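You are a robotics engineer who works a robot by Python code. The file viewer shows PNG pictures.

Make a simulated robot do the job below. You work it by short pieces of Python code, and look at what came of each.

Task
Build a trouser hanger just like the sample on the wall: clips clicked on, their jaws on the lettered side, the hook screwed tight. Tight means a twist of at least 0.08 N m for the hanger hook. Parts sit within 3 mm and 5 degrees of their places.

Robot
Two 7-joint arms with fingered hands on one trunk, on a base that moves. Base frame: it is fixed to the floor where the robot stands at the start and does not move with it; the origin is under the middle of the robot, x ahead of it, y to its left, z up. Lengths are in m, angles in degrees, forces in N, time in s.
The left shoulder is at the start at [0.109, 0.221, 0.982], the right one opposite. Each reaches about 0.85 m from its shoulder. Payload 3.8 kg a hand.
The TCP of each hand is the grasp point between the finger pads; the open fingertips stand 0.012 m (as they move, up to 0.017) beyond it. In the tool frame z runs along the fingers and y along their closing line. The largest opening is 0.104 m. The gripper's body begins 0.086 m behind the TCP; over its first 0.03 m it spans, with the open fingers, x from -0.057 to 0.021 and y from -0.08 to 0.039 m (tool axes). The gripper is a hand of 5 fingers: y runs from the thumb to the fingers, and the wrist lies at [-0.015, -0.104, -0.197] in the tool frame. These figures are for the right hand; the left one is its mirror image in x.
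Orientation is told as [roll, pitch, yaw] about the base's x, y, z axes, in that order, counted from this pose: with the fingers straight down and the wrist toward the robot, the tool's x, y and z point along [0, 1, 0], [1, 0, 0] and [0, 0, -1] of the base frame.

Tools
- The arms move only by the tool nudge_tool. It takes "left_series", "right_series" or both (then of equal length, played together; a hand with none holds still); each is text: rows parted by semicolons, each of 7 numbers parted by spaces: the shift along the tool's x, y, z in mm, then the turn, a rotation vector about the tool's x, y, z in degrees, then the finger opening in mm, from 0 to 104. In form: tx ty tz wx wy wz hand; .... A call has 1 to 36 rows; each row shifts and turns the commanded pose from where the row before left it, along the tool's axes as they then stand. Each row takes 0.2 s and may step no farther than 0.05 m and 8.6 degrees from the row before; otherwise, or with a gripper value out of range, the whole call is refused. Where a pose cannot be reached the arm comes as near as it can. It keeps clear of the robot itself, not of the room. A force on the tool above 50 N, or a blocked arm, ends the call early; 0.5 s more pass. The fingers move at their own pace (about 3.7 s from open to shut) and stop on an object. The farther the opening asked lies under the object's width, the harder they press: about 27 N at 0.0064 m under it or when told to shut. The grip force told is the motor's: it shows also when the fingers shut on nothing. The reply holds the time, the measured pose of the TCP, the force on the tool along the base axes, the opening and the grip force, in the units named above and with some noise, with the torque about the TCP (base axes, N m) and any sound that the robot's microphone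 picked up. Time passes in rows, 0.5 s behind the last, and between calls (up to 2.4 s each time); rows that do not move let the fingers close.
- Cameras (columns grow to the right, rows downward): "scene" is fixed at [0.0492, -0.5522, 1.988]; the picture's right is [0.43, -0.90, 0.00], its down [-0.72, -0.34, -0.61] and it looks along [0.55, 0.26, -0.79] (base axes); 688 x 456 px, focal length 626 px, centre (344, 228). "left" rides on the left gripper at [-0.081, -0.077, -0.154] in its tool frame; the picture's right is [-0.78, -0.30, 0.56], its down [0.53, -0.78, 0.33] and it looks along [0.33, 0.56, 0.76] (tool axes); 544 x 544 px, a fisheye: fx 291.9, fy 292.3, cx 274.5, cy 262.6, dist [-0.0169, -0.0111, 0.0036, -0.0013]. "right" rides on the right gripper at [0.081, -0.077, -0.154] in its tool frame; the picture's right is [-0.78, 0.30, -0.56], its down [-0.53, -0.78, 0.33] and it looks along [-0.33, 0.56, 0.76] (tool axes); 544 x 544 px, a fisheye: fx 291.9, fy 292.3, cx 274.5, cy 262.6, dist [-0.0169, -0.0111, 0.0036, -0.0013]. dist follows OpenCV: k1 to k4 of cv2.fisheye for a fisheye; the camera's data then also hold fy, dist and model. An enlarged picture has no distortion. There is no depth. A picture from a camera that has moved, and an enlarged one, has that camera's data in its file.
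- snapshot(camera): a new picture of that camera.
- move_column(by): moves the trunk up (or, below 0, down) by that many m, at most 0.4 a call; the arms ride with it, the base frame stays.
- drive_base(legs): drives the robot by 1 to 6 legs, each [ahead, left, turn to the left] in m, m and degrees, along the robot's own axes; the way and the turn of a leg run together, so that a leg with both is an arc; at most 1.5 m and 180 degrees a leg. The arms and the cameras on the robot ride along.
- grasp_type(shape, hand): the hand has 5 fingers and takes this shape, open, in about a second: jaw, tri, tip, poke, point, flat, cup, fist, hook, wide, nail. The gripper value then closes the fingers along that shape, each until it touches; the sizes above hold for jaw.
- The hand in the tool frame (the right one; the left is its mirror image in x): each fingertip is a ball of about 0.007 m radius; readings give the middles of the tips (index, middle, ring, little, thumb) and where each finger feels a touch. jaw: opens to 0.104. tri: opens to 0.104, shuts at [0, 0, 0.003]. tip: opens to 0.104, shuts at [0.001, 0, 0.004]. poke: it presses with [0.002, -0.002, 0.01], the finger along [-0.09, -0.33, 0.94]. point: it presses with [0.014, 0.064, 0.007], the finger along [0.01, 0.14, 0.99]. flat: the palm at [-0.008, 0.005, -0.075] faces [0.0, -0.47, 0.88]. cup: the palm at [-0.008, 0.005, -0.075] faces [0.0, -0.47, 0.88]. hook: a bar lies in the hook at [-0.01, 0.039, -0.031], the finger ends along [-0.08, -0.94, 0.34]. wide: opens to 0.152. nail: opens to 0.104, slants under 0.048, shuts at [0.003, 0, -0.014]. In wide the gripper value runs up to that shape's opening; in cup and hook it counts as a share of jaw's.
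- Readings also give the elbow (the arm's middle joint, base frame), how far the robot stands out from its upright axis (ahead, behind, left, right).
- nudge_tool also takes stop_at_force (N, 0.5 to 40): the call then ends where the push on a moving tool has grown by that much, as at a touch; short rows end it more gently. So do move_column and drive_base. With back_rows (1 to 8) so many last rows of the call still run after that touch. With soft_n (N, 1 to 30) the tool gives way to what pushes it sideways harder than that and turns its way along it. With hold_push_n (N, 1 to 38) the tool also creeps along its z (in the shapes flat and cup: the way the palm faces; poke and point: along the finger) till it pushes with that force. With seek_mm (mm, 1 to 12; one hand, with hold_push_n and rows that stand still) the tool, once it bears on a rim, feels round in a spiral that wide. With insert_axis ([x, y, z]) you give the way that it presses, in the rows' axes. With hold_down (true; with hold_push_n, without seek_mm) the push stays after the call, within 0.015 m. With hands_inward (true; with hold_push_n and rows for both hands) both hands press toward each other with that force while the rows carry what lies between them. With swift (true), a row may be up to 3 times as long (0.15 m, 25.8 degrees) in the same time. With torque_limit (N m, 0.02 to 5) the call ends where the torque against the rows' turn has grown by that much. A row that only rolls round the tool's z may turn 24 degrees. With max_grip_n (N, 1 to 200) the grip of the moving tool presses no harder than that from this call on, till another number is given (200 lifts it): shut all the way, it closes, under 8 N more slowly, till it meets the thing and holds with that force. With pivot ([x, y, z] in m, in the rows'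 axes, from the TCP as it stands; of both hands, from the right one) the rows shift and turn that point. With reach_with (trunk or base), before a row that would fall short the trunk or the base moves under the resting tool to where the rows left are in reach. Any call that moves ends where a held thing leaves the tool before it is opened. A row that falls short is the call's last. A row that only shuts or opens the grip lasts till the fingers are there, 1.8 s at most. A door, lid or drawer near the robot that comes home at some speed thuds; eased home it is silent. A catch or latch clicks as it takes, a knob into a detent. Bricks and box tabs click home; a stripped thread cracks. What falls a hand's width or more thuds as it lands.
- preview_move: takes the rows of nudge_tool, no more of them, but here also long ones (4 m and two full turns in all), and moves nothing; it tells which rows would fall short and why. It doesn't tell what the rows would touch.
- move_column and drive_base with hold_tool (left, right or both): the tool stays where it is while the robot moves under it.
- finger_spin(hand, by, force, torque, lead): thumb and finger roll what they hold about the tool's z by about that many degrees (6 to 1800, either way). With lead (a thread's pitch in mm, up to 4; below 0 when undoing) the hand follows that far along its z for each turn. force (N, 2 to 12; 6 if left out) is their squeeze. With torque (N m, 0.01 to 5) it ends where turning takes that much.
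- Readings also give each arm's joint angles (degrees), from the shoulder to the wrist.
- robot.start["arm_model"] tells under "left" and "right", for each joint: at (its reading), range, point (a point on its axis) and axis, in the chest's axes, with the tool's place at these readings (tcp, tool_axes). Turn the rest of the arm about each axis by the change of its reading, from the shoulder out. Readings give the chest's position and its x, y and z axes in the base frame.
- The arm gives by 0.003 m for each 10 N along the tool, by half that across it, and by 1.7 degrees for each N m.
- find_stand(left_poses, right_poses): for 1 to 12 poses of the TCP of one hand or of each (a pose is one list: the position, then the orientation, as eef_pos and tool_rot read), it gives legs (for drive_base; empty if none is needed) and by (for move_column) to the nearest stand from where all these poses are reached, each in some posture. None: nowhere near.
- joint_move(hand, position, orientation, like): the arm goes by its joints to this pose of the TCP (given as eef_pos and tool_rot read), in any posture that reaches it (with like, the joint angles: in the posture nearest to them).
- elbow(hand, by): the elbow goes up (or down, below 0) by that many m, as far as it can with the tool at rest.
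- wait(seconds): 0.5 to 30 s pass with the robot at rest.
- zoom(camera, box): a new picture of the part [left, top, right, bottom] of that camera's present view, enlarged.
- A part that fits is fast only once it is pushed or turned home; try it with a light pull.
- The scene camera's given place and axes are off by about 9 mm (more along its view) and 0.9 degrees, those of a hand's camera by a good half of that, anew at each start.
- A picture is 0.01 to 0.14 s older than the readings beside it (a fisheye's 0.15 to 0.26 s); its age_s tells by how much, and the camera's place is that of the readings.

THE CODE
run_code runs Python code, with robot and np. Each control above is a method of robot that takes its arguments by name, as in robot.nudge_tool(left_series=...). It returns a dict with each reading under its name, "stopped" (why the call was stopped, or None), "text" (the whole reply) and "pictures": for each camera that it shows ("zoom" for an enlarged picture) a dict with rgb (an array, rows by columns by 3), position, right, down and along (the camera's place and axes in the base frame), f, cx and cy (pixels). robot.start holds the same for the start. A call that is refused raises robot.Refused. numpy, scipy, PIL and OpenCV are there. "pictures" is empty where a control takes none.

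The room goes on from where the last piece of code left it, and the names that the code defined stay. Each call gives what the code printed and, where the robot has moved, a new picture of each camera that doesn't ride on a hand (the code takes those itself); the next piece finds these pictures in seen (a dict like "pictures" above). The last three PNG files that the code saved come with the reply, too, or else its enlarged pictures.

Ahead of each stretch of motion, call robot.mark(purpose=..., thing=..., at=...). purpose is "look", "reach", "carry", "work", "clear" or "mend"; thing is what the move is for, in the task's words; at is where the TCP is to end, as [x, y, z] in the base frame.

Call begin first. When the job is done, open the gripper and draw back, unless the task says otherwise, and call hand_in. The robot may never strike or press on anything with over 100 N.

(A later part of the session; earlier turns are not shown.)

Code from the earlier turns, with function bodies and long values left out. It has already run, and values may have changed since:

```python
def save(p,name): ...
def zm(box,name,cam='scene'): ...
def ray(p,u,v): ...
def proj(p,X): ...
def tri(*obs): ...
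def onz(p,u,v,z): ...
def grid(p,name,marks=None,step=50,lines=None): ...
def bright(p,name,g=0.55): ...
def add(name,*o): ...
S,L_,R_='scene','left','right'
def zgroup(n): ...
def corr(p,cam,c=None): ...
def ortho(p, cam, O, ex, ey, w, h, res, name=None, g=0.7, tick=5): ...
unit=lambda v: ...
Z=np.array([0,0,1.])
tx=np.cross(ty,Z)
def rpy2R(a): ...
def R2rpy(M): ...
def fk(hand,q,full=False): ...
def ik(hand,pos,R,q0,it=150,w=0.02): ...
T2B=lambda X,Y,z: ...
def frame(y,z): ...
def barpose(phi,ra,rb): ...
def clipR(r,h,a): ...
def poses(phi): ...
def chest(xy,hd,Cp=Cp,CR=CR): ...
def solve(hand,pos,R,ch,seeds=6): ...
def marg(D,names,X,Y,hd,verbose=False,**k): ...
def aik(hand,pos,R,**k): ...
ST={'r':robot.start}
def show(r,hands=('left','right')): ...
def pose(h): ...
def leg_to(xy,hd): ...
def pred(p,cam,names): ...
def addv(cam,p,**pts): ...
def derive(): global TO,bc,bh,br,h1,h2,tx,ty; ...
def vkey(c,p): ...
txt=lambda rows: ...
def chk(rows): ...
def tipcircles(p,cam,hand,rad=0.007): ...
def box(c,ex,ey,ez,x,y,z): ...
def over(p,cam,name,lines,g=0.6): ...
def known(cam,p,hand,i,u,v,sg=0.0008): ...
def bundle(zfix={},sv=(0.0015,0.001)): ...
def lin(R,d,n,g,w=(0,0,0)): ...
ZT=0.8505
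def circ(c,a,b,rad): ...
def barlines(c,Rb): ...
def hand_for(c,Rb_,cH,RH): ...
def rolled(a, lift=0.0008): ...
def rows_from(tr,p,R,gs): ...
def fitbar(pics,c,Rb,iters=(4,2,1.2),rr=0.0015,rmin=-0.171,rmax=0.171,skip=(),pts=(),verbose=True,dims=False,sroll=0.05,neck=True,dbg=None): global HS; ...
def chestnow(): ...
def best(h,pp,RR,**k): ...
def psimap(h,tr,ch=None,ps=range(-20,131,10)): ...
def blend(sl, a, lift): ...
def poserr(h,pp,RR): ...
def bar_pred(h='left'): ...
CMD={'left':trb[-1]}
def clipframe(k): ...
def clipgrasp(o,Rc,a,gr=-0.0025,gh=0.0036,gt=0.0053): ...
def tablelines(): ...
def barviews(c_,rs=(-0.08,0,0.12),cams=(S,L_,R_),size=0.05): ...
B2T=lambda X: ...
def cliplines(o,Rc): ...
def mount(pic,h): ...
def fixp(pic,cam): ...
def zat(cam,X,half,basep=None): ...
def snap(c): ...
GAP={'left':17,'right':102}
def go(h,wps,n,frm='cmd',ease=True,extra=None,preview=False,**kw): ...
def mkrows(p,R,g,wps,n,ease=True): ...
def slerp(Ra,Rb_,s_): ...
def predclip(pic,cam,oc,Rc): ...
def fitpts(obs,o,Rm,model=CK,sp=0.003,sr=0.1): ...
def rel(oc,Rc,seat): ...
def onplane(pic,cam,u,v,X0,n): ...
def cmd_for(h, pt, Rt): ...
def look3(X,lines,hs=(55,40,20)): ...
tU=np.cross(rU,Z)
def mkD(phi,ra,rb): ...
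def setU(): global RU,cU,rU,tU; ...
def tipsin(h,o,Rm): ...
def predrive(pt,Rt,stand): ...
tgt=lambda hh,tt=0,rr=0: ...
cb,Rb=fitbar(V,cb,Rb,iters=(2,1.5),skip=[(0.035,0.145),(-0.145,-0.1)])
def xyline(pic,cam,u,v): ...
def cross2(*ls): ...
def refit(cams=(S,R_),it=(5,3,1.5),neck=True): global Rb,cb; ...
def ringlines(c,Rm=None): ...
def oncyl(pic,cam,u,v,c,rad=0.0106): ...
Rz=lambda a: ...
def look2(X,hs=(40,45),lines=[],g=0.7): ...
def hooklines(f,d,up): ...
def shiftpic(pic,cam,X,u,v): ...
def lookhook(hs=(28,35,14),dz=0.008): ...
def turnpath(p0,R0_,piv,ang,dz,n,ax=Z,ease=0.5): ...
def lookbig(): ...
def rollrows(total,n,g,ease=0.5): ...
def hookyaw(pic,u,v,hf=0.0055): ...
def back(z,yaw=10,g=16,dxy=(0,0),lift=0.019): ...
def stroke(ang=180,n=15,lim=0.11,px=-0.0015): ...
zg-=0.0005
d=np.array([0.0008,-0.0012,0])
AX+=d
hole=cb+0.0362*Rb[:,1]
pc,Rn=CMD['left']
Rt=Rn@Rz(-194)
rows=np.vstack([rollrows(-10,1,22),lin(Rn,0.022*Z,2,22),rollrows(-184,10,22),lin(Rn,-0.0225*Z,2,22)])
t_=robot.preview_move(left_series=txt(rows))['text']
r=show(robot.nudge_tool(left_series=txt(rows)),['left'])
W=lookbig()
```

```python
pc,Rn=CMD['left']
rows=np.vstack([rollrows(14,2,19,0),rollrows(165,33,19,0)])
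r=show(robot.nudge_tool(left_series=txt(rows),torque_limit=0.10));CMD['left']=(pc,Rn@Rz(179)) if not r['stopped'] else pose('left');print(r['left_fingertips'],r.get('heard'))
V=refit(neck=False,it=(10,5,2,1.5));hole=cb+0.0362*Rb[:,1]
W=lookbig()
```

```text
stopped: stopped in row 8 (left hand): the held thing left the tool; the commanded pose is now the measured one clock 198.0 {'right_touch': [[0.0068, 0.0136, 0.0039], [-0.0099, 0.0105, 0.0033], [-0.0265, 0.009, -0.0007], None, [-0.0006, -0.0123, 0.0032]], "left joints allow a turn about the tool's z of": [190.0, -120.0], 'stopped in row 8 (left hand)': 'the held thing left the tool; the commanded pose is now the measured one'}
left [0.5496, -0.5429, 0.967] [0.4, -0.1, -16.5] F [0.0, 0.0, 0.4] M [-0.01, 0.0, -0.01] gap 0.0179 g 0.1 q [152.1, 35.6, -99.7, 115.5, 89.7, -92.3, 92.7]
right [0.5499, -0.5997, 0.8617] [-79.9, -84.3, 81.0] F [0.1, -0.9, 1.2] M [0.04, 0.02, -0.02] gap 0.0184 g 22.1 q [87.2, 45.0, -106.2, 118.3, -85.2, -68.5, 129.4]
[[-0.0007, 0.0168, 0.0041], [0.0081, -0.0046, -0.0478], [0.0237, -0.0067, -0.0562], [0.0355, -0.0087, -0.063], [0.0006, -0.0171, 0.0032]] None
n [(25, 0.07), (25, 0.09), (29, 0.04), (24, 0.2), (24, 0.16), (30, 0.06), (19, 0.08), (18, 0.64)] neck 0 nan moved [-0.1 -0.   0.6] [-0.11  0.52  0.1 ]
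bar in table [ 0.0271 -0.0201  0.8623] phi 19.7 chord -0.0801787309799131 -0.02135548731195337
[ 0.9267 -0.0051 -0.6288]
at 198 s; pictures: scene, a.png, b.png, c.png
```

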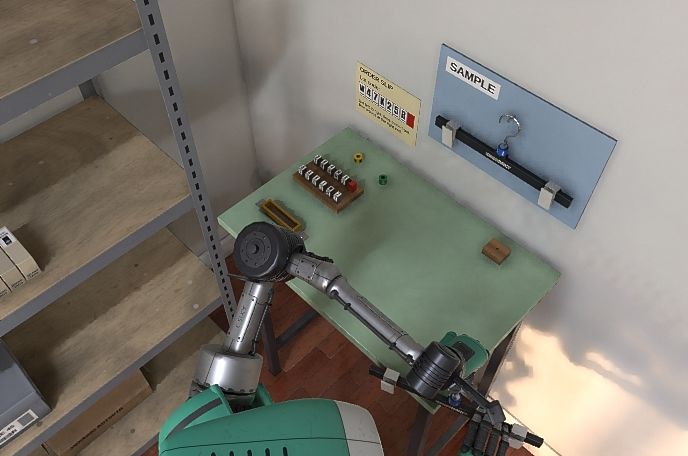

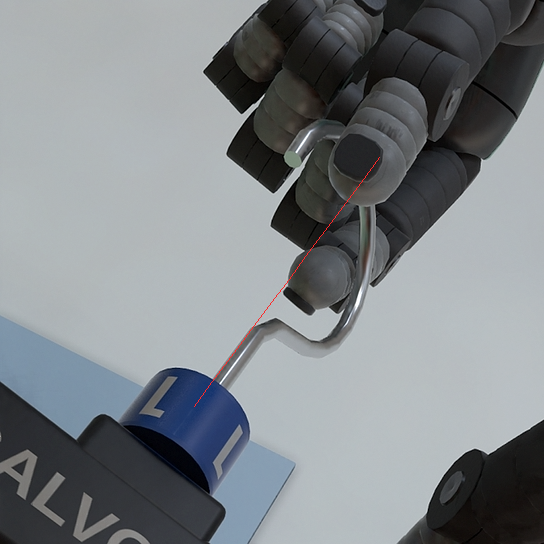

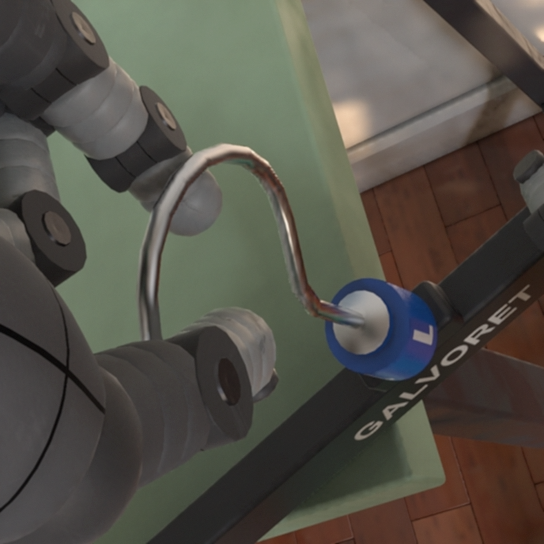

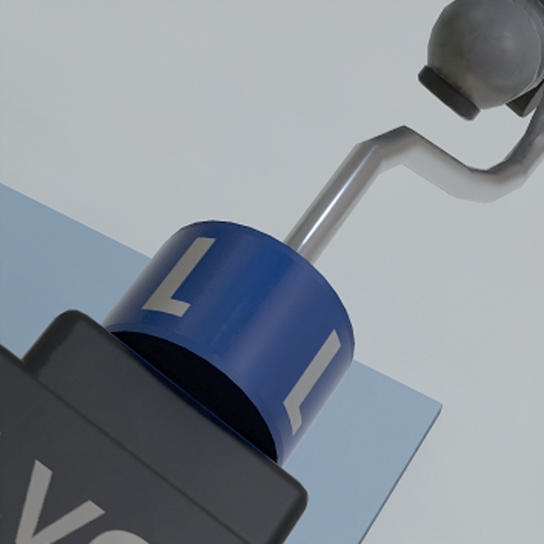

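```python
def turn_on(total,step=5,lim=0.10,g=19):
    pc,Rn=CMD['left'];n=int(np.ceil(total/step))
    r=show(robot.nudge_tool(left_series=txt(rollrows(total,n,g,0)),torque_limit=lim));CMD['left']=(pc,Rn@Rz(total)) if not r['stopped'] else pose('left');print(r['left_fingertips'],r.get('heard'));return r
r=turn_on(150)
V=refit(neck=False,it=(10,5,2,1.5));hole=cb+0.0362*Rb[:,1]
W=lookbig()
```

```text
stopped: stopped in row 13 (left hand): the torque grew by the amount asked; the commanded pose is now the measured one clock 201.4 {'left_touch': [[-0.0054, 0.019, -0.001], None, None, None, [0.0057, -0.0171, -0.0008]], 'right_touch': [[0.0059, 0.0112, 0.0039], [-0.0103, 0.0111, 0.0029], [-0.0264, 0.0088, -0.0002], None, [-0.0005, -0.0117, 0.0031]], "left joints allow a turn about the tool's z of": [130.0, -180.0], 'stopped in row 13 (left hand)': 'the torque grew by the amount asked; the commanded pose is now the measured one'}
left [0.5494, -0.5425, 0.967] [0.3, 0.5, -78.4] F [-0.1, 0.3, -0.4] M [0.0, -0.01, 0.12] gap 0.0194 g 0.0 q [139.0, 51.7, -89.7, 114.7, 102.6, -68.7, 21.8]
right [0.5497, -0.6, 0.8617] [-80.7, -84.4, 81.8] F [-0.6, -1.0, 1.1] M [0.04, -0.06, -0.06] gap 0.0181 g 22.1 q [87.1, 44.9, -106.2, 118.3, -85.3, -68.6, 129.3]
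[[-0.0007, 0.0168, 0.0041], [0.0082, -0.0041, -0.0473], [0.0239, -0.0073, -0.055], [0.0358, -0.0084, -0.0619], [0.0006, -0.0171, 0.0032]] None
n [(27, 0.06), (36, 0.06), (37, 0.06), (24, 0.2), (21, 0.32), (25, 0.06), (20, 0.07), (18, 0.53)] neck 0 nan moved [ 0.2  0.2 -1.9] [ 0.92 -2.09 -0.27]
bar in table [ 0.0289 -0.0196  0.8625] phi 17.7 chord -0.09533518696112585 -0.02059231045436651
[ 1.8171 -0.015  -0.9441]
at 201 s; pictures: scene, a.png, b.png, c.png
```

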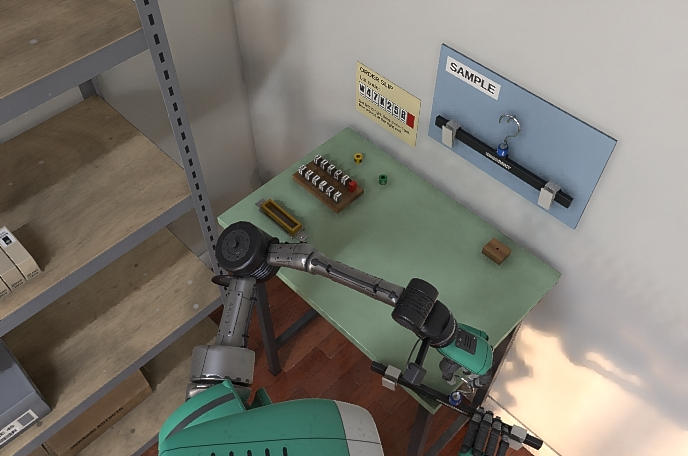

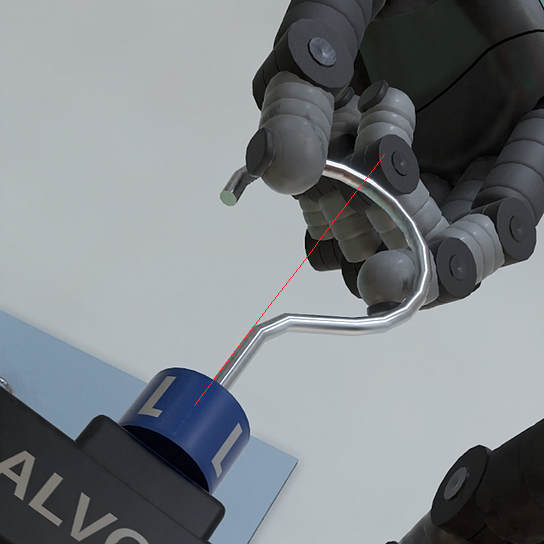

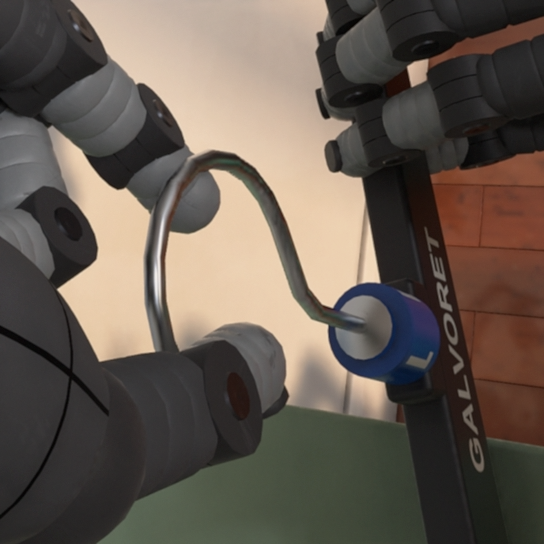

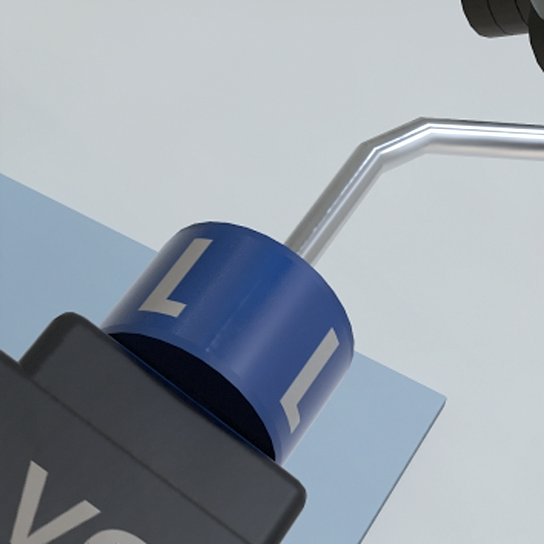

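```python
print(hookyaw(W[0],228,199,0.002))
Ms=[]
for i in range(3):
    r=robot.wait(seconds=0.5);ST['r']=r;Ms.append(r['left_moment']+r['right_moment'])
print(np.array(Ms));print(r['text'][:420])
V=refit(neck=False);hole=cb+0.0362*Rb[:,1]
W=look3(hole+0.04*Z,[],hs=(60,75,22))
```

```text
(np.float64(-21.2), np.float64(4.7), np.float64(4.5))
[[ 0.    0.01  0.1   0.03 -0.07 -0.07]
 [ 0.01  0.02  0.11  0.01 -0.08 -0.08]
 [-0.01  0.01  0.14  0.05 -0.05 -0.05]]
clock: 202.9
left_eef_pos: [0.5494, -0.5426, 0.967]
left_tool_rot: [0.4, 0.4, -78.3]
left_contact_force: [0.1, -0.7, -0.1]
left_mean force: [0.8, -0.47, -0.98]
left_moment: [-0.01, 0.01, 0.14]
left_finger_gap: 0.0197
left_gripper_force: 0.0
left_shape: tip
left_fingertips: [[-0.0003, 0.016, 0.0036], [0.0082, -0.0041, -0.0473], [0.0239, -0.0073, -0.055], [0.0358, -0.0084, -0.0619], [-0.0001, -0.0182, 0.003]]
left_touc
n [(24, 0.11), (34, 0.07), (37, 0.02), (24, 0.22), (23, 0.26), (25, 0.07), (18, 0.09), (19, 0.4)] neck 0 nan moved [-0.3 -0.1 -0.2] [ 0.24 -0.12  0.25]
bar in table [ 0.029  -0.0193  0.8624] phi 17.5 chord -0.09626495179457838 -0.020261422047274963
[ 2.0587 -0.0125 -0.6962]
at 203 s; pictures: scene, a.png, b.png, c.png
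```

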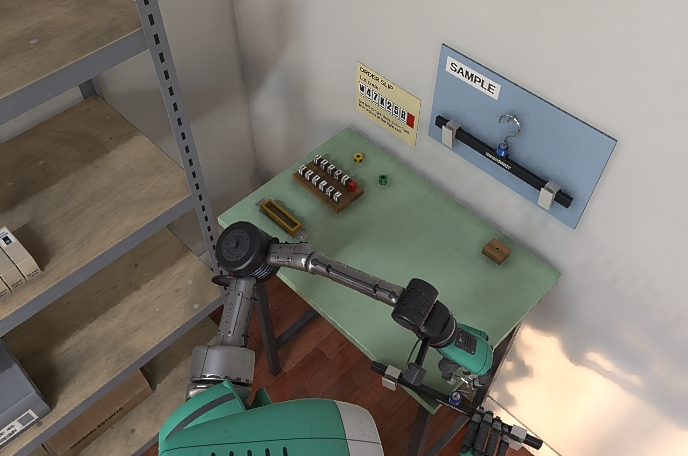

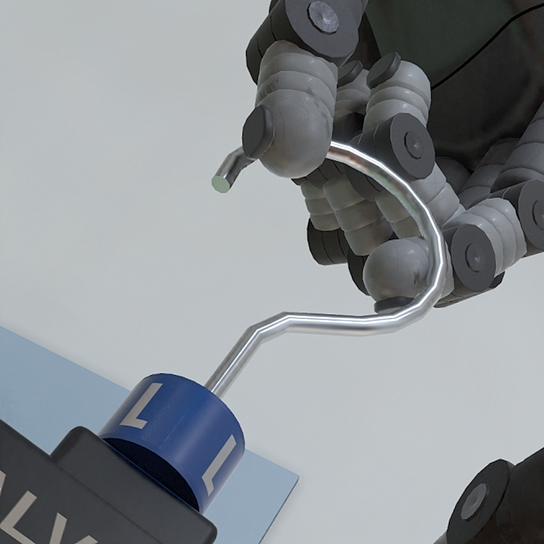

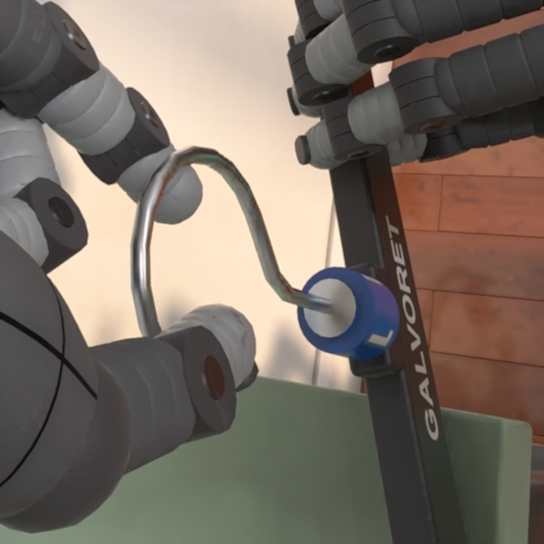

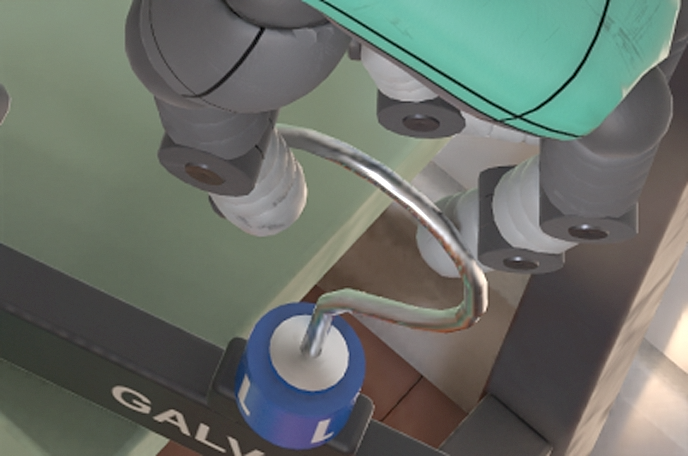

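```python
pc,Rn=CMD['left'];R1=Rn@Rz(-14);pEnd=T2B(0.07,0.36,1.04);REnd=rpy2R([0,0,-25])
rowsL=np.vstack([rollrows(-14,2,26),mkrows(pc,R1,26,[(0.2,pc+0.045*Z,R1,30),(1,pEnd,REnd,60)],14)[0]]);print(len(rowsL))
print(robot.preview_move(left_series=txt(rowsL))['text'],best('left',pEnd,REnd))
p,R=pose('right');cH,RH=R.T@(cb-p),R.T@Rb
for X_,Y_,yw in((0.10,0.20,-15),(0.14,0.20,-15),(0.14,0.20,-5)):
    rF=Rz(yw)@[0,-1,0];RF=np.stack([rF,np.cross(Z,rF),Z],1);cF=T2B(X_,Y_,ZT+0.0115)
    pl_,Rl=hand_for(cF,RF,cH,RH);pR,RR=CMD['right']
    wpsR=[(0.2,pR+0.055*Z+0.004*tU,RR,13),(0.55,pR+0.085*Z+0.3*(pl_-pR),slerp(RR,Rl,.55),13),(0.88,pl_+0.05*Z,Rl,13),(1,pl_+0.015*Z,Rl,13)]
    tr=go('right',wpsR,24,preview=True,extra=lin(Rl,-0.018*Z,1,13));print(len(tr),best('right',pl_,Rl))
_=psimap('right',tr[::3])
```

```text
19
every row is in reach
left fingertips at the last pose, as now bent (base frame): [[0.734, -0.204, 1.035], [0.719, -0.188, 1.086], [0.723, -0.172, 1.094], [0.727, -0.161, 1.101], [0.703, -0.189, 1.036]] (33, array([ 60., 114.,  -9., 107., 107., -79.,  20.]), array([0.41, 0.05, 1.09]))
max step 26.2 mm 8.2 deg
right hand would fall short: row 20, 21, 22, 23, 24, 25, 26, 27, 28, 29, 30, 31 (row 20: the arm would meet the other arm; short by 0.021 m and 5.0 degrees; another posture of the arm reaches the last pose; with reach_with the robot looks for a place from which the rows are in reach)
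right fingertips at the last pose, as now bent (base frame): [[0.696, -0.412, 0.855], [0.693, -0.429, 0.855], [0.688, -0.445, 0.857], [0.686, -0.461, 0.868], [0.662, -0.412, 0.857]]
30 (12, array([122., -11., -89.,  69.,  74., -72.,  61.]), array([ 0.34, -0.65,  1.04]))
max step 27.8 mm 8.2 deg
right hand would fall short: row 19, 20, 21, 22, 23, 24, 25, 26, 27, 28, 29, 30, 31 (row 19: the arm would meet the other arm; short by 0.015 m and 4.0 degrees; the last pose is in reach with the trunk moved by 0.05 m; with reach_with the robot looks for a place from which the rows are in reach)
right fingertips at the last pose, as now bent (base frame): [[0.734, -0.426, 0.855], [0.73, -0.442, 0.855], [0.726, -0.458, 0.857], [0.724, -0.475, 0.868], [0.699, -0.426, 0.857]]
30 (7, array([122., -16., -91.,  55.,  77., -68.,  52.]), array([ 0.34, -0.62,  1.04]))
max step 28.5 mm 8.1 deg
right hand would fall short: row 19, 20, 21, 22, 23, 24, 25, 26, 27, 28, 29, 30, 31 (row 19: the arm would meet the other arm; short by 0.017 m and 4.0 degrees; no clear posture reaches the last pose from here; it does with the base 0.1 m ahead and 0.0 to the left; it does with the tool turned by [-10.0, -11.0, 0.0] degrees about the base axes; with reach_with the robot looks for a place from which the rows are in reach)
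right fingertips at the last pose, as now bent (base frame): [[0.743, -0.424, 0.855], [0.742, -0.441, 0.855], [0.741, -0.458, 0.857], [0.741, -0.474, 0.868], [0.709, -0.43, 0.857]]
30 (6, array([122., -17., -92.,  50.,  85., -63.,  38.]), array([ 0.34, -0.62,  1.04]))
      -20  -10    0   10   20   30   40   50   60   70   80   90  100  110  120  130
   0  -64  -40  -13   14   24   24   24   24   24   24   24   24   24   24   19   10
   1  -65  -40  -13   14   21   21   21   21   21   21   21   21   21   21   19   10
   2  -66  -41  -13   15   18   18   18   18   18   18   18   18   18   18   18   11
   3  -68  -43  -15   13   13   13   13   13   13   13   13   13   13   13   13   13
   4  -69  -46  -19    8    9    9    9    9    9    9    9    9    9    9    9    9
   5  -59  -41  -20   -4    3   11   18   18   18   18   18   18   18   18   18   18
   6  -53  -38  -27  -20  -12   -5    1    8   15   20   26   30   34   37   39   40
   7  -45  -39  -34  -28  -23  -17  -12   -7   -2    1    5    9   11   14   15   16
   8  -39  -36  -32  -28  -24  -20  -16  -12   -9   -6   -3    0    1    2    3    4
   9  -39  -36  -32  -28  -23  -19  -15  -11   -8   -4   -1    0    2    3    4    5
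at 203 s; pictures: scene
```

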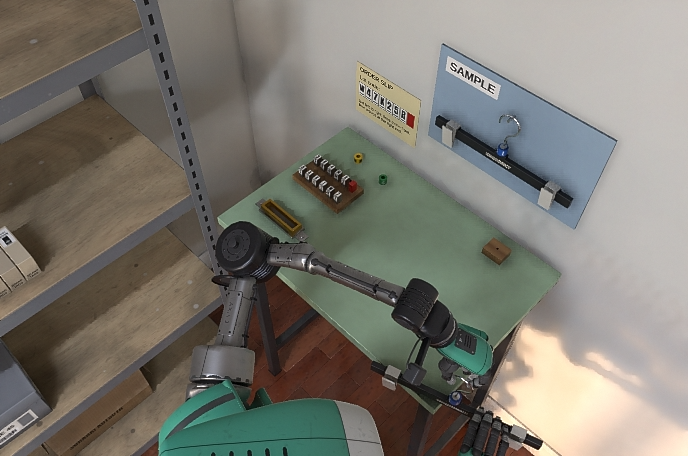

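```python
print(np.round(np.array(rowsL),1))
print(pEnd)
r=robot.preview_move(left_series=txt(rowsL)); print(r['text'])
```

```text
[[  0.    0.    0.    0.    0.   -7.   26. ]
 [  0.    0.    0.    0.    0.   -7.   26. ]
 [  0.1  -0.1  -8.7   0.    0.    0.   30. ]
 [  0.1  -0.1 -11.7   0.    0.    0.   30. ]
 [  0.1  -0.1 -12.8   0.    0.    0.   30. ]
 [  0.1  -0.1 -10.2   0.    0.    0.   30. ]
 [  1.3  -1.   -4.8  -0.   -0.   -0.2  60. ]
 [  6.2  -4.9  -4.3  -0.   -0.   -0.8  60. ]
 [ 12.   -9.2  -4.   -0.   -0.   -1.5  60. ]
 [ 18.2 -13.1  -3.5  -0.   -0.   -2.3  60. ]
 [ 24.5 -16.2  -3.   -0.   -0.   -3.   60. ]
 [ 30.5 -17.9  -2.5  -0.   -0.   -3.6  60. ]
 [ 35.7 -18.1  -1.9  -0.   -0.1  -4.1  60. ]
 [ 39.7 -16.6  -1.4  -0.   -0.1  -4.4  60. ]
 [ 41.9 -13.9  -1.   -0.   -0.1  -4.5  60. ]
 [ 41.9 -10.3  -0.6  -0.   -0.1  -4.4  60. ]
 [ 39.4  -6.5  -0.3  -0.   -0.1  -4.1  60. ]
 [ 34.5  -3.2  -0.1  -0.   -0.   -3.6  60. ]
 [ 27.2  -0.8  -0.   -0.   -0.   -2.8  60. ]]
[ 0.7184 -0.198   1.04  ]
every row is in reach
left fingertips at the last pose, as now bent (base frame): [[0.734, -0.204, 1.035], [0.719, -0.188, 1.086], [0.723, -0.172, 1.094], [0.727, -0.161, 1.101], [0.703, -0.189, 1.036]]
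at 203 s; pictures: scene
```

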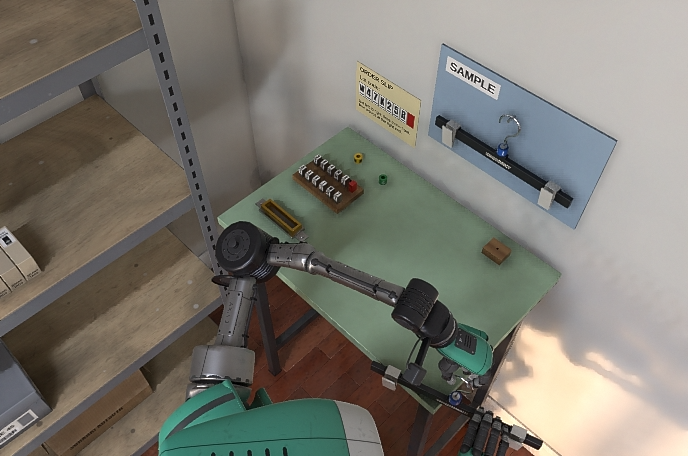

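```python
robot.mark(purpose='clear',thing='hanger hook',at=[float(v) for v in pEnd])
r=show(robot.nudge_tool(left_series=txt(rowsL)))
CMD['left']=(pEnd,REnd) if not r['stopped'] else pose('left'); GAP['left']=60
```

```text
stopped: None clock 207.4 {'right_touch': [[0.0071, 0.0129, 0.0033], [-0.0101, 0.011, 0.0027], [-0.0263, 0.0088, -0.0005], None, [-0.0003, -0.0122, 0.0038]], "left joints allow a turn about the tool's z of": [90.0, -40.0]}
left [0.7186, -0.1965, 1.0399] [-0.2, 0.1, -25.2] F [-0.3, 0.6, 0.0] M [0.02, 0.0, 0.02] gap 0.0582 g 0.1 q [148.4, 90.3, -81.6, 106.2, 88.2, -100.6, 21.8]
right [0.5499, -0.5998, 0.8618] [-79.9, -84.4, 80.9] F [0.5, -0.8, 0.9] M [0.09, -0.02, -0.01] gap 0.0183 g 22.2 q [87.1, 44.9, -106.2, 118.3, -85.2, -68.5, 129.4]
at 207 s; pictures: scene
```

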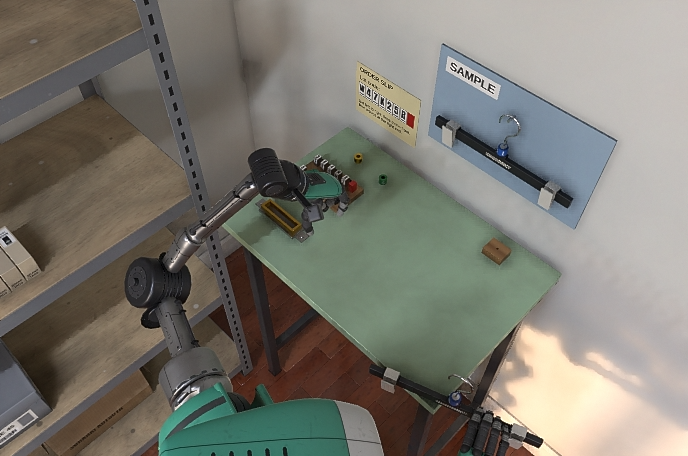

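```python
z1=zm([420,360,500,430],'a.png'); z2=zm([470,100,550,170],'b.png')
pR,RR=CMD['right']
print(pR, pose('right')[0], cH, RH)
for X,Y,yw in((0.08,0.19,-17),(0.10,0.19,-17),(0.10,0.2,-19.7),(0.12,0.2,-19.7),(0.10,0.19,-10)):
    cF=T2B(X,Y,ZT+0.0115)
    rF=Rz(yw)@np.array([0,-1,0.]);RF=np.stack([rF,np.cross(Z,rF),Z],1); pl_,Rl=hand_for(cF,RF,cH,RH)
    wpsR=[(0.2,pR+0.055*Z+0.004*tU,RR,13),(0.55,pR+0.085*Z+0.3*(pl_-pR),slerp(RR,Rl,.55),13),(0.88,pl_+0.05*Z,Rl,13),(1,pl_+0.015*Z,Rl,13)]
    print('---',X,Y,yw,pl_)
    tr=go('right',wpsR,22,preview=True)
```

```text
[ 0.5497 -0.5981  0.8627] [ 0.5499 -0.5998  0.8618] [0.0581 0.0061 0.0033] [[-0.9927 -0.1065  0.0573]
 [-0.1092  0.993  -0.0457]
 [-0.052  -0.0516 -0.9973]]
--- 0.08 0.19 -17 [ 0.6537 -0.4174  0.8622]
max step 24.5 mm 8.2 deg
every row is in reach
right fingertips at the last pose, as now bent (base frame): [[0.672, -0.414, 0.873], [0.668, -0.432, 0.873], [0.663, -0.447, 0.875], [0.66, -0.464, 0.886], [0.638, -0.414, 0.875]]
--- 0.1 0.19 -17 [ 0.6726 -0.4242  0.8622]
max step 25.0 mm 8.2 deg
every row is in reach
right fingertips at the last pose, as now bent (base frame): [[0.691, -0.421, 0.873], [0.687, -0.439, 0.873], [0.682, -0.454, 0.875], [0.679, -0.471, 0.886], [0.657, -0.421, 0.875]]
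--- 0.1 0.2 -19.7 [ 0.6733 -0.4139  0.8622]
max step 26.1 mm 8.2 deg
every row is in reach
right fingertips at the last pose, as now bent (base frame): [[0.692, -0.412, 0.873], [0.687, -0.429, 0.873], [0.681, -0.444, 0.875], [0.678, -0.461, 0.886], [0.658, -0.41, 0.875]]
--- 0.12 0.2 -19.7 [ 0.6922 -0.4206  0.8622]
max step 26.7 mm 8.2 deg
every row is in reach
right fingertips at the last pose, as now bent (base frame): [[0.711, -0.418, 0.873], [0.705, -0.436, 0.873], [0.7, -0.451, 0.875], [0.696, -0.467, 0.886], [0.676, -0.416, 0.875]]
--- 0.1 0.19 -10 [ 0.6795 -0.4258  0.8622]
max step 25.4 mm 8.1 deg
every row is in reach
right fingertips at the last pose, as now bent (base frame): [[0.698, -0.42, 0.873], [0.695, -0.438, 0.873], [0.692, -0.454, 0.875], [0.692, -0.471, 0.886], [0.663, -0.424, 0.875]]
at 207 s; pictures: scene, a.png, b.png
```

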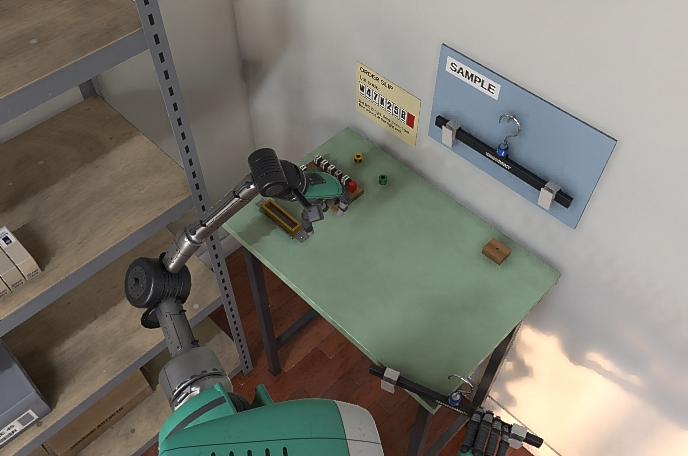

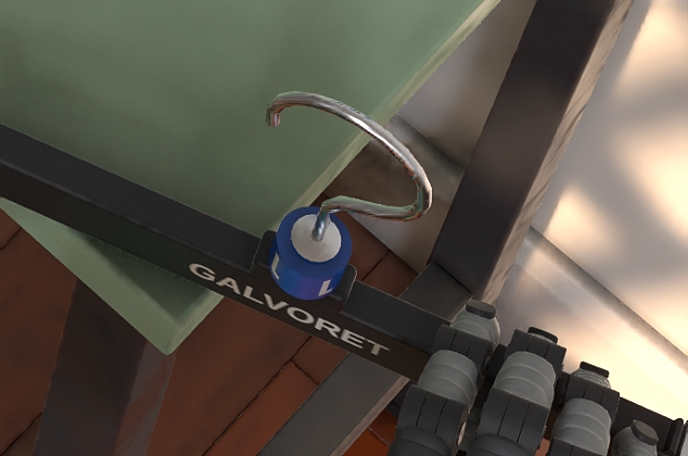

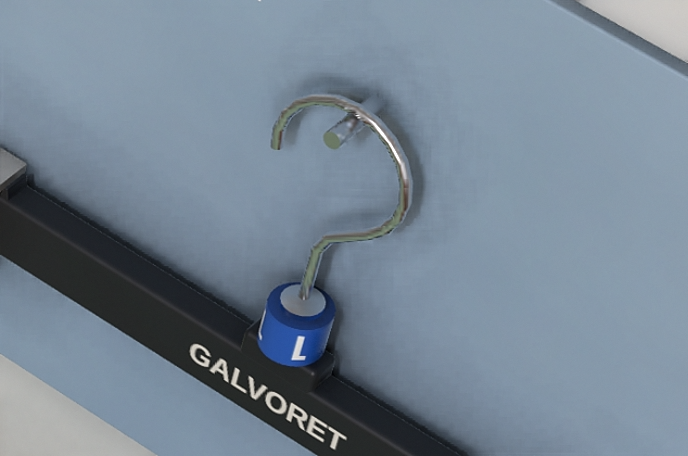

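```python
X,Y,yw=0.10,0.2,-19.7
cF=T2B(X,Y,ZT+0.0115)
rF=Rz(yw)@np.array([0,-1,0.]);RF=np.stack([rF,np.cross(Z,rF),Z],1); pl_,Rl=hand_for(cF,RF,cH,RH)
wpsR=[(0.2,pR+0.055*Z+0.004*tU,RR,13),(0.55,pR+0.085*Z+0.3*(pl_-pR),slerp(RR,Rl,.55),13),(0.88,pl_+0.05*Z,Rl,13),(1,pl_+0.015*Z,Rl,13)]
tr=go('right',wpsR,22,preview=True)
print(Rl)
for t in tr:
    p,R=t[0],t[1]
    c=p+R@cH; Rb_=R@RH
    pts=[c+Rb_@np.array([a,b,d]) for a in(-.138,-.112,.112,.138) for b in(-.04,) for d in(-.009,.016)]
    T=np.array([B2T(q) for q in pts])
    print(np.round(B2T(p),3),'L',np.round(T[:4].max(0)[:2],3),round(T[:4,2].min()-ZT,3),'R',np.round(T[4:].max(0)[:2],3),round(T[4:,2].min()-ZT,3))
```

```text
max step 26.1 mm 8.2 deg
every row is in reach
right fingertips at the last pose, as now bent (base frame): [[0.692, -0.412, 0.873], [0.687, -0.429, 0.873], [0.681, -0.444, 0.875], [0.678, -0.461, 0.886], [0.658, -0.41, 0.875]]
[[ 0.2344  0.9717 -0.031 ]
 [ 0.9705 -0.232   0.0664]
 [ 0.0573 -0.0457 -0.9973]]
[ 0.045 -0.074  0.868] L [0.003 0.117] -0.022 R [ 0.079 -0.121] -0.023
[ 0.044 -0.074  0.875] L [0.002 0.116] -0.015 R [ 0.078 -0.122] -0.016
[ 0.043 -0.074  0.883] L [0.001 0.116] -0.007 R [ 0.078 -0.122] -0.009
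[ 0.043 -0.075  0.891] L [0.001 0.116] 0.001 R [ 0.077 -0.122] -0.0
[ 0.042 -0.075  0.9  ] L [0.    0.116] 0.01 R [ 0.077 -0.122] 0.008
[ 0.042 -0.075  0.908] L [0.    0.116] 0.018 R [ 0.076 -0.122] 0.016
[ 0.042 -0.075  0.915] L [0.    0.116] 0.024 R [ 0.076 -0.122] 0.023
[ 0.042 -0.075  0.92 ] L [0.    0.116] 0.03 R [ 0.076 -0.122] 0.028
[ 0.043 -0.072  0.925] L [0.    0.118] 0.036 R [ 0.075 -0.12 ] 0.033
[ 0.044 -0.068  0.93 ] L [0.001 0.123] 0.042 R [ 0.073 -0.117] 0.037
[ 0.046 -0.062  0.934] L [0.002 0.129] 0.048 R [ 0.069 -0.111] 0.04
[ 0.049 -0.054  0.938] L [0.003 0.137] 0.055 R [ 0.065 -0.104] 0.043
[ 0.052 -0.044  0.942] L [0.005 0.147] 0.061 R [ 0.06  -0.096] 0.047
[ 0.055 -0.034  0.945] L [0.008 0.158] 0.067 R [ 0.056 -0.086] 0.05
[ 0.058 -0.023  0.947] L [0.011 0.17 ] 0.072 R [ 0.052 -0.076] 0.054
[ 0.062 -0.011  0.948] L [0.014 0.182] 0.075 R [ 0.049 -0.065] 0.058
[0.065 0.003 0.947] L [0.019 0.197] 0.076 R [ 0.048 -0.051] 0.06
[0.071 0.023 0.945] L [0.025 0.218] 0.077 R [ 0.048 -0.031] 0.062
[0.077 0.048 0.942] L [0.032 0.242] 0.076 R [ 0.049 -0.007] 0.063
[0.083 0.073 0.938] L [0.039 0.268] 0.074 R [0.051 0.018] 0.064
[0.089 0.096 0.933] L [0.046 0.292] 0.071 R [0.053 0.042] 0.064
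[0.094 0.116 0.928] L [0.052 0.312] 0.067 R [0.056 0.062] 0.063
[0.098 0.13  0.922] L [0.057 0.327] 0.062 R [0.058 0.077] 0.06
[0.1   0.139 0.917] L [0.059 0.336] 0.057 R [0.06  0.086] 0.057
[0.1   0.141 0.911] L [0.06  0.338] 0.052 R [0.06  0.088] 0.052
[0.1   0.141 0.905] L [0.06  0.338] 0.045 R [0.06  0.088] 0.045
[0.1   0.141 0.897] L [0.06  0.338] 0.038 R [0.06  0.088] 0.038
[0.1   0.141 0.89 ] L [0.06  0.338] 0.03 R [0.06  0.088] 0.03
[0.1   0.141 0.883] L [0.06  0.338] 0.023 R [0.06  0.088] 0.023
[0.1   0.141 0.877] L [0.06  0.338] 0.017 R [0.06  0.088] 0.017
at 207 s; pictures: scene
```

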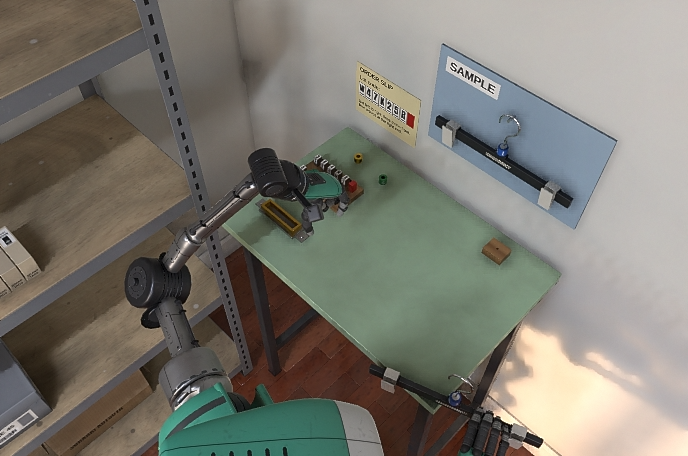

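```python
robot.mark(purpose='carry',thing='trouser hanger',at=[float(v) for v in pl_])
r=go('right',wpsR,22)
p,R=pose('right'); c=p+R@cH; Rb_=R@RH
snap(R_)
z=zat(R_,c+0.05*Rb_[:,0],150); over(z,R_,'a.png',barlines(c,Rb_),g=0.75)
z=zat(S,c,90); over(z,S,'b.png',barlines(c,Rb_),g=0.75)
```

```text
max step 26.1 mm 8.2 deg
stopped: None clock 213.8 {'right_touch': [[0.0056, 0.0131, 0.0035], [-0.0113, 0.011, 0.0023], [-0.0272, 0.0088, -0.0009], None, [0.0, -0.0115, 0.0032]], "right joints allow a turn about the tool's z of": [20.0, -90.0]}
right [0.6735, -0.4164, 0.8775] [3.9, 2.7, -13.5] F [-0.8, -0.2, -0.9] M [-0.07, 0.02, -0.02] gap 0.018 g 21.0 q [124.5, -11.4, -88.7, 69.5, 74.0, -74.6, 66.2]
err mm [ 0.2 -2.5  0.3] deg [ 0.61 -0.06 -0.1 ]
at 214 s; pictures: scene, a.png, b.png
```

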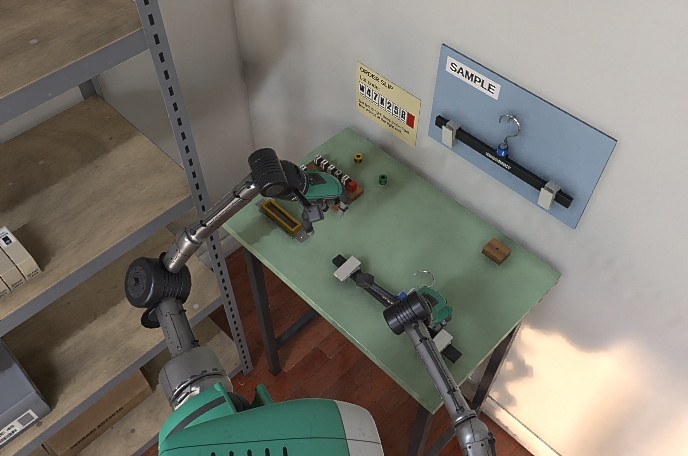

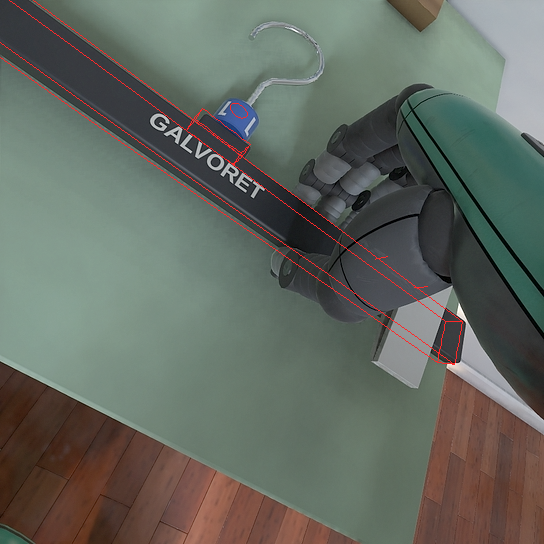

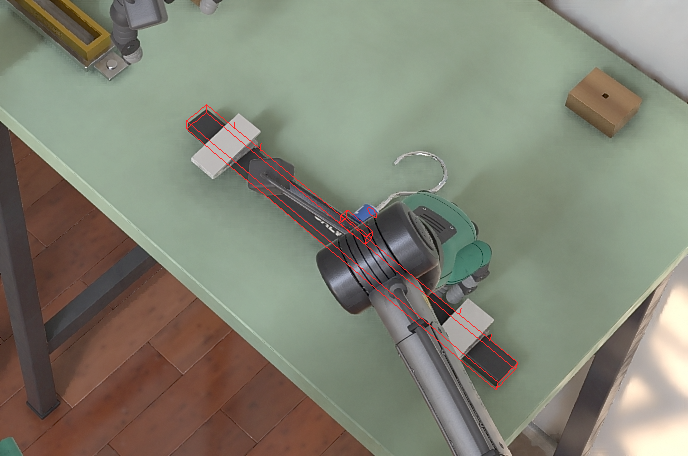

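```python
rows=np.vstack([lin(Rl,-0.010*Z,3,13),lin(Rl,-0.008*Z,6,13)])
r=show(robot.nudge_tool(right_series=txt(rows),stop_at_force=3.5),['right'])
print(r['text'][:600])
```

```text
stopped: stopped in row 9 (right hand): the force on the tool changed by as much as was asked; the commanded pose now lies on the row's line, as far along as the tool got clock 216.3 {'right_touch': [[0.0074, 0.0116, 0.0043], [-0.0111, 0.0105, 0.0039], [-0.027, 0.0102, 0.0003], None, [-0.0006, -0.0121, 0.0032]], "right joints allow a turn about the tool's z of": [30.0, -90.0], 'stopped in row 9 (right hand)': "the force on the tool changed by as much as was asked; the commanded pose now lies on the row's line, as far along as the tool got"}
right [0.6739, -0.4163, 0.8634] [3.8, 2.7, -13.6] F [0.8, 1.2, -0.6] M [-0.05, 0.0, 0.02] gap 0.0176 g 22.0 q [123.1, -11.4, -89.6, 70.1, 72.7, -73.8, 67.1]
clock: 216.3
left_eef_pos: [0.7186, -0.1968, 1.0398]
left_tool_rot: [-0.1, 0.1, -25.2]
left_contact_force: [0.6, -0.3, -1.0]
left_moment: [0.03, -0.03, 0.01]
left_finger_gap: 0.0582
left_gripper_force: 0.0
left_shape: tip
left_fingertips: [[0.0001, 0.0363, 0.0043], [0.0082, -0.0041, -0.0473], [0.0239, -0.0073, -0.055], [0.0358, -0.0084, -0.0619], [-0.0006, -0.0381, 0.0033]]
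left_joint angles: [148.4, 90.3, -81.6, 106.3, 88.1, -100.6, 21.9]
left_elbow: [0.4779, 0.0342, 1.0054]
right_eef_pos: [0.6739, -0.4163, 0.8634]
right_tool_rot: [3.8, 2.7, -13.6]
right_contact_force: [0.8, 1.2, -0.6]
right_
at 216 s; pictures: scene
```

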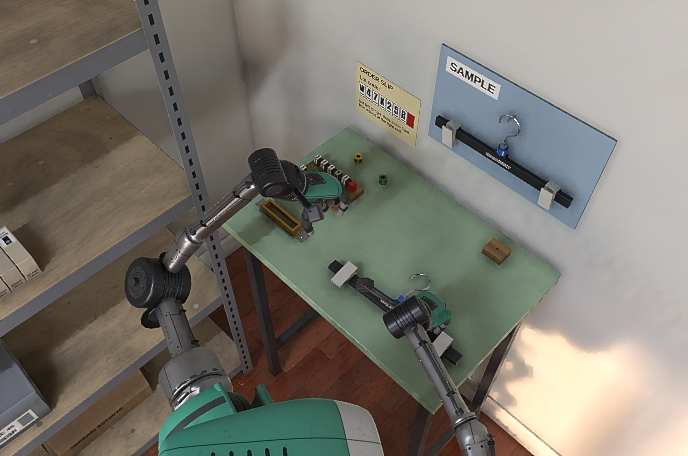

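```python
p0,R0=pose('right'); R0=Rl
pE=T2B(0.06,-0.03,1.02); RE=rpy2R([0,0,-30])
rows0=np.vstack([[0,0,0,0,0,0,34]])
rows1,_=mkrows(p0,R0,34,[(0.3,p0+0.055*Z,R0,42),(0.6,p0+0.115*Z+0.3*np.r_[(pE-p0)[:2],0],slerp(R0,RE,.35),52),(1,pE,RE,60)],14)
rowsR=np.vstack([rows0,rows1]); print(np.round(rowsR,1))
print(robot.preview_move(right_series=txt(rowsR))['text'])
```

```text
[[  0.    0.    0.    0.    0.    0.   34. ]
 [  0.4  -0.3  -7.1   0.    0.    0.   42. ]
 [  0.6  -0.4  -9.7   0.    0.    0.   42. ]
 [  0.7  -0.6 -12.1   0.    0.    0.   42. ]
 [  0.8  -0.6 -14.1   0.    0.    0.   42. ]
 [  0.5  -0.9 -15.9  -0.    0.    0.1  52. ]
 [ -8.1  -4.2 -19.2  -0.1   0.1   2.   52. ]
 [-16.7  -6.7 -20.2  -0.2   0.2   3.8  52. ]
 [-19.7  -5.9 -17.   -0.2   0.2   4.1  52. ]
 [-19.8  -4.1 -13.   -0.2   0.2   3.7  60. ]
 [-22.2  -3.  -11.5  -0.2   0.2   3.8  60. ]
 [-23.   -1.4  -9.6  -0.2   0.2   3.7  60. ]
 [-22.    0.2  -7.3  -0.2   0.2   3.4  60. ]
 [-19.2   1.4  -5.1  -0.2   0.1   2.9  60. ]
 [-14.7   1.9  -3.2  -0.1   0.1   2.2  60. ]]
every row is in reach
right fingertips at the last pose, as now bent (base frame): [[0.594, -0.567, 1.013], [0.581, -0.58, 1.012], [0.57, -0.591, 1.014], [0.558, -0.603, 1.025], [0.565, -0.549, 1.015]]
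at 216 s; pictures: scene
```

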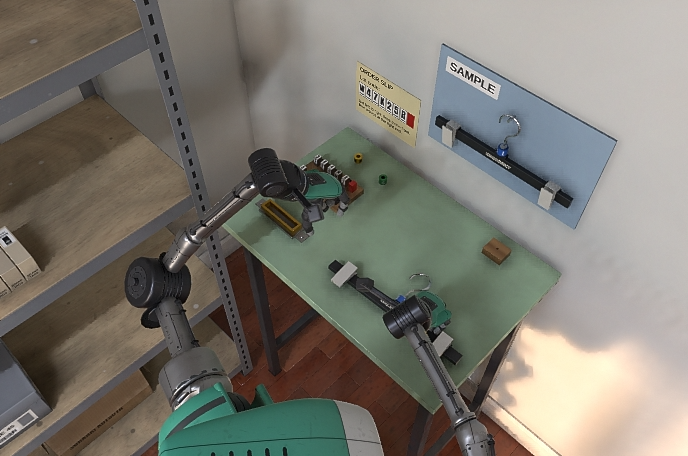

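```python
rowsR[0,6]=38; rowsR[1:5,6]=44
robot.mark(purpose='clear',thing='trouser hanger',at=[float(v) for v in pE])
r=show(robot.nudge_tool(right_series=txt(rowsR)))
CMD['right']=pose('right'); GAP['right']=60
c=T2B(0.10,0.2,ZT+0.009)
z=zat(S,c+0.02*tx,85); save(z,'a.png')
snap(R_); z=zat(R_,c+0.02*tx,150); save(z,'b.png')
snap(L_); z=zat(L_,c+0.02*tx,150); save(z,'c.png')
```

```text
stopped: None clock 220.6 {"right joints allow a turn about the tool's z of": [60.0, -150.0]}
left [0.7186, -0.1967, 1.0399] [-0.1, 0.1, -25.2] F [-0.1, 0.0, 0.6] M [-0.01, 0.0, 0.01] gap 0.0582 g 0.0 q [148.5, 90.2, -81.5, 106.2, 88.2, -100.7, 21.9]
right [0.5758, -0.5611, 1.0174] [3.4, 2.8, -43.5] F [0.4, 0.2, 0.0] M [-0.02, 0.01, 0.02] gap 0.0589 g 0.0 q [141.7, 11.4, -84.8, 86.5, 85.8, -97.3, 85.5]
at 221 s; pictures: scene, a.png, b.png, c.png
```

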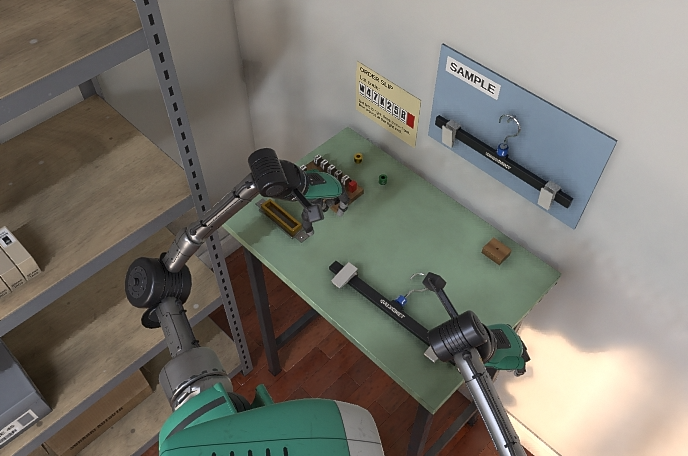

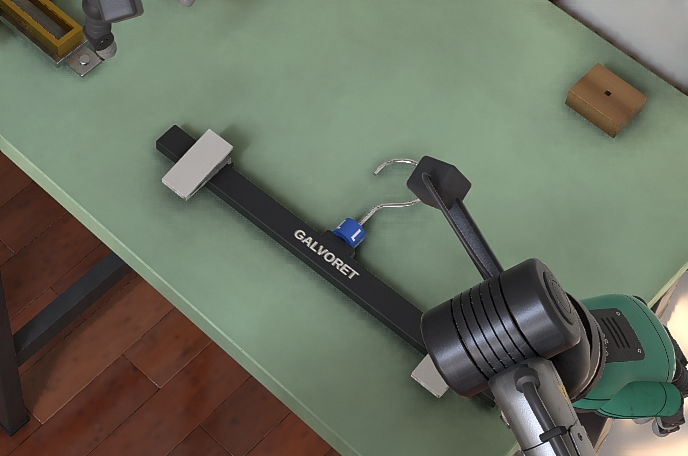

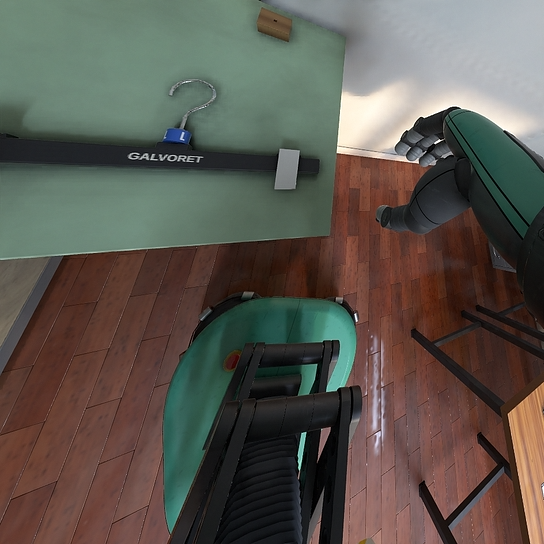

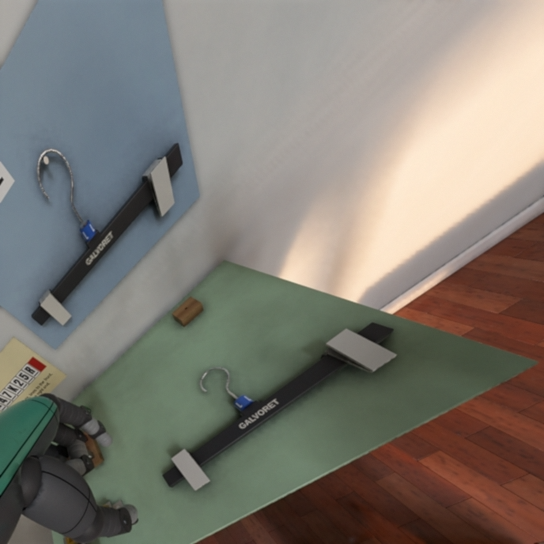

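```python
z=zat(R_,c+0.05*tx,50); save(z,'a.png')
z=zm([425,95,585,215],'b.png')
z=zm([345,55,435,150],'c.png')
```

```text
at 221 s; pictures: a.png, b.png, c.png
```

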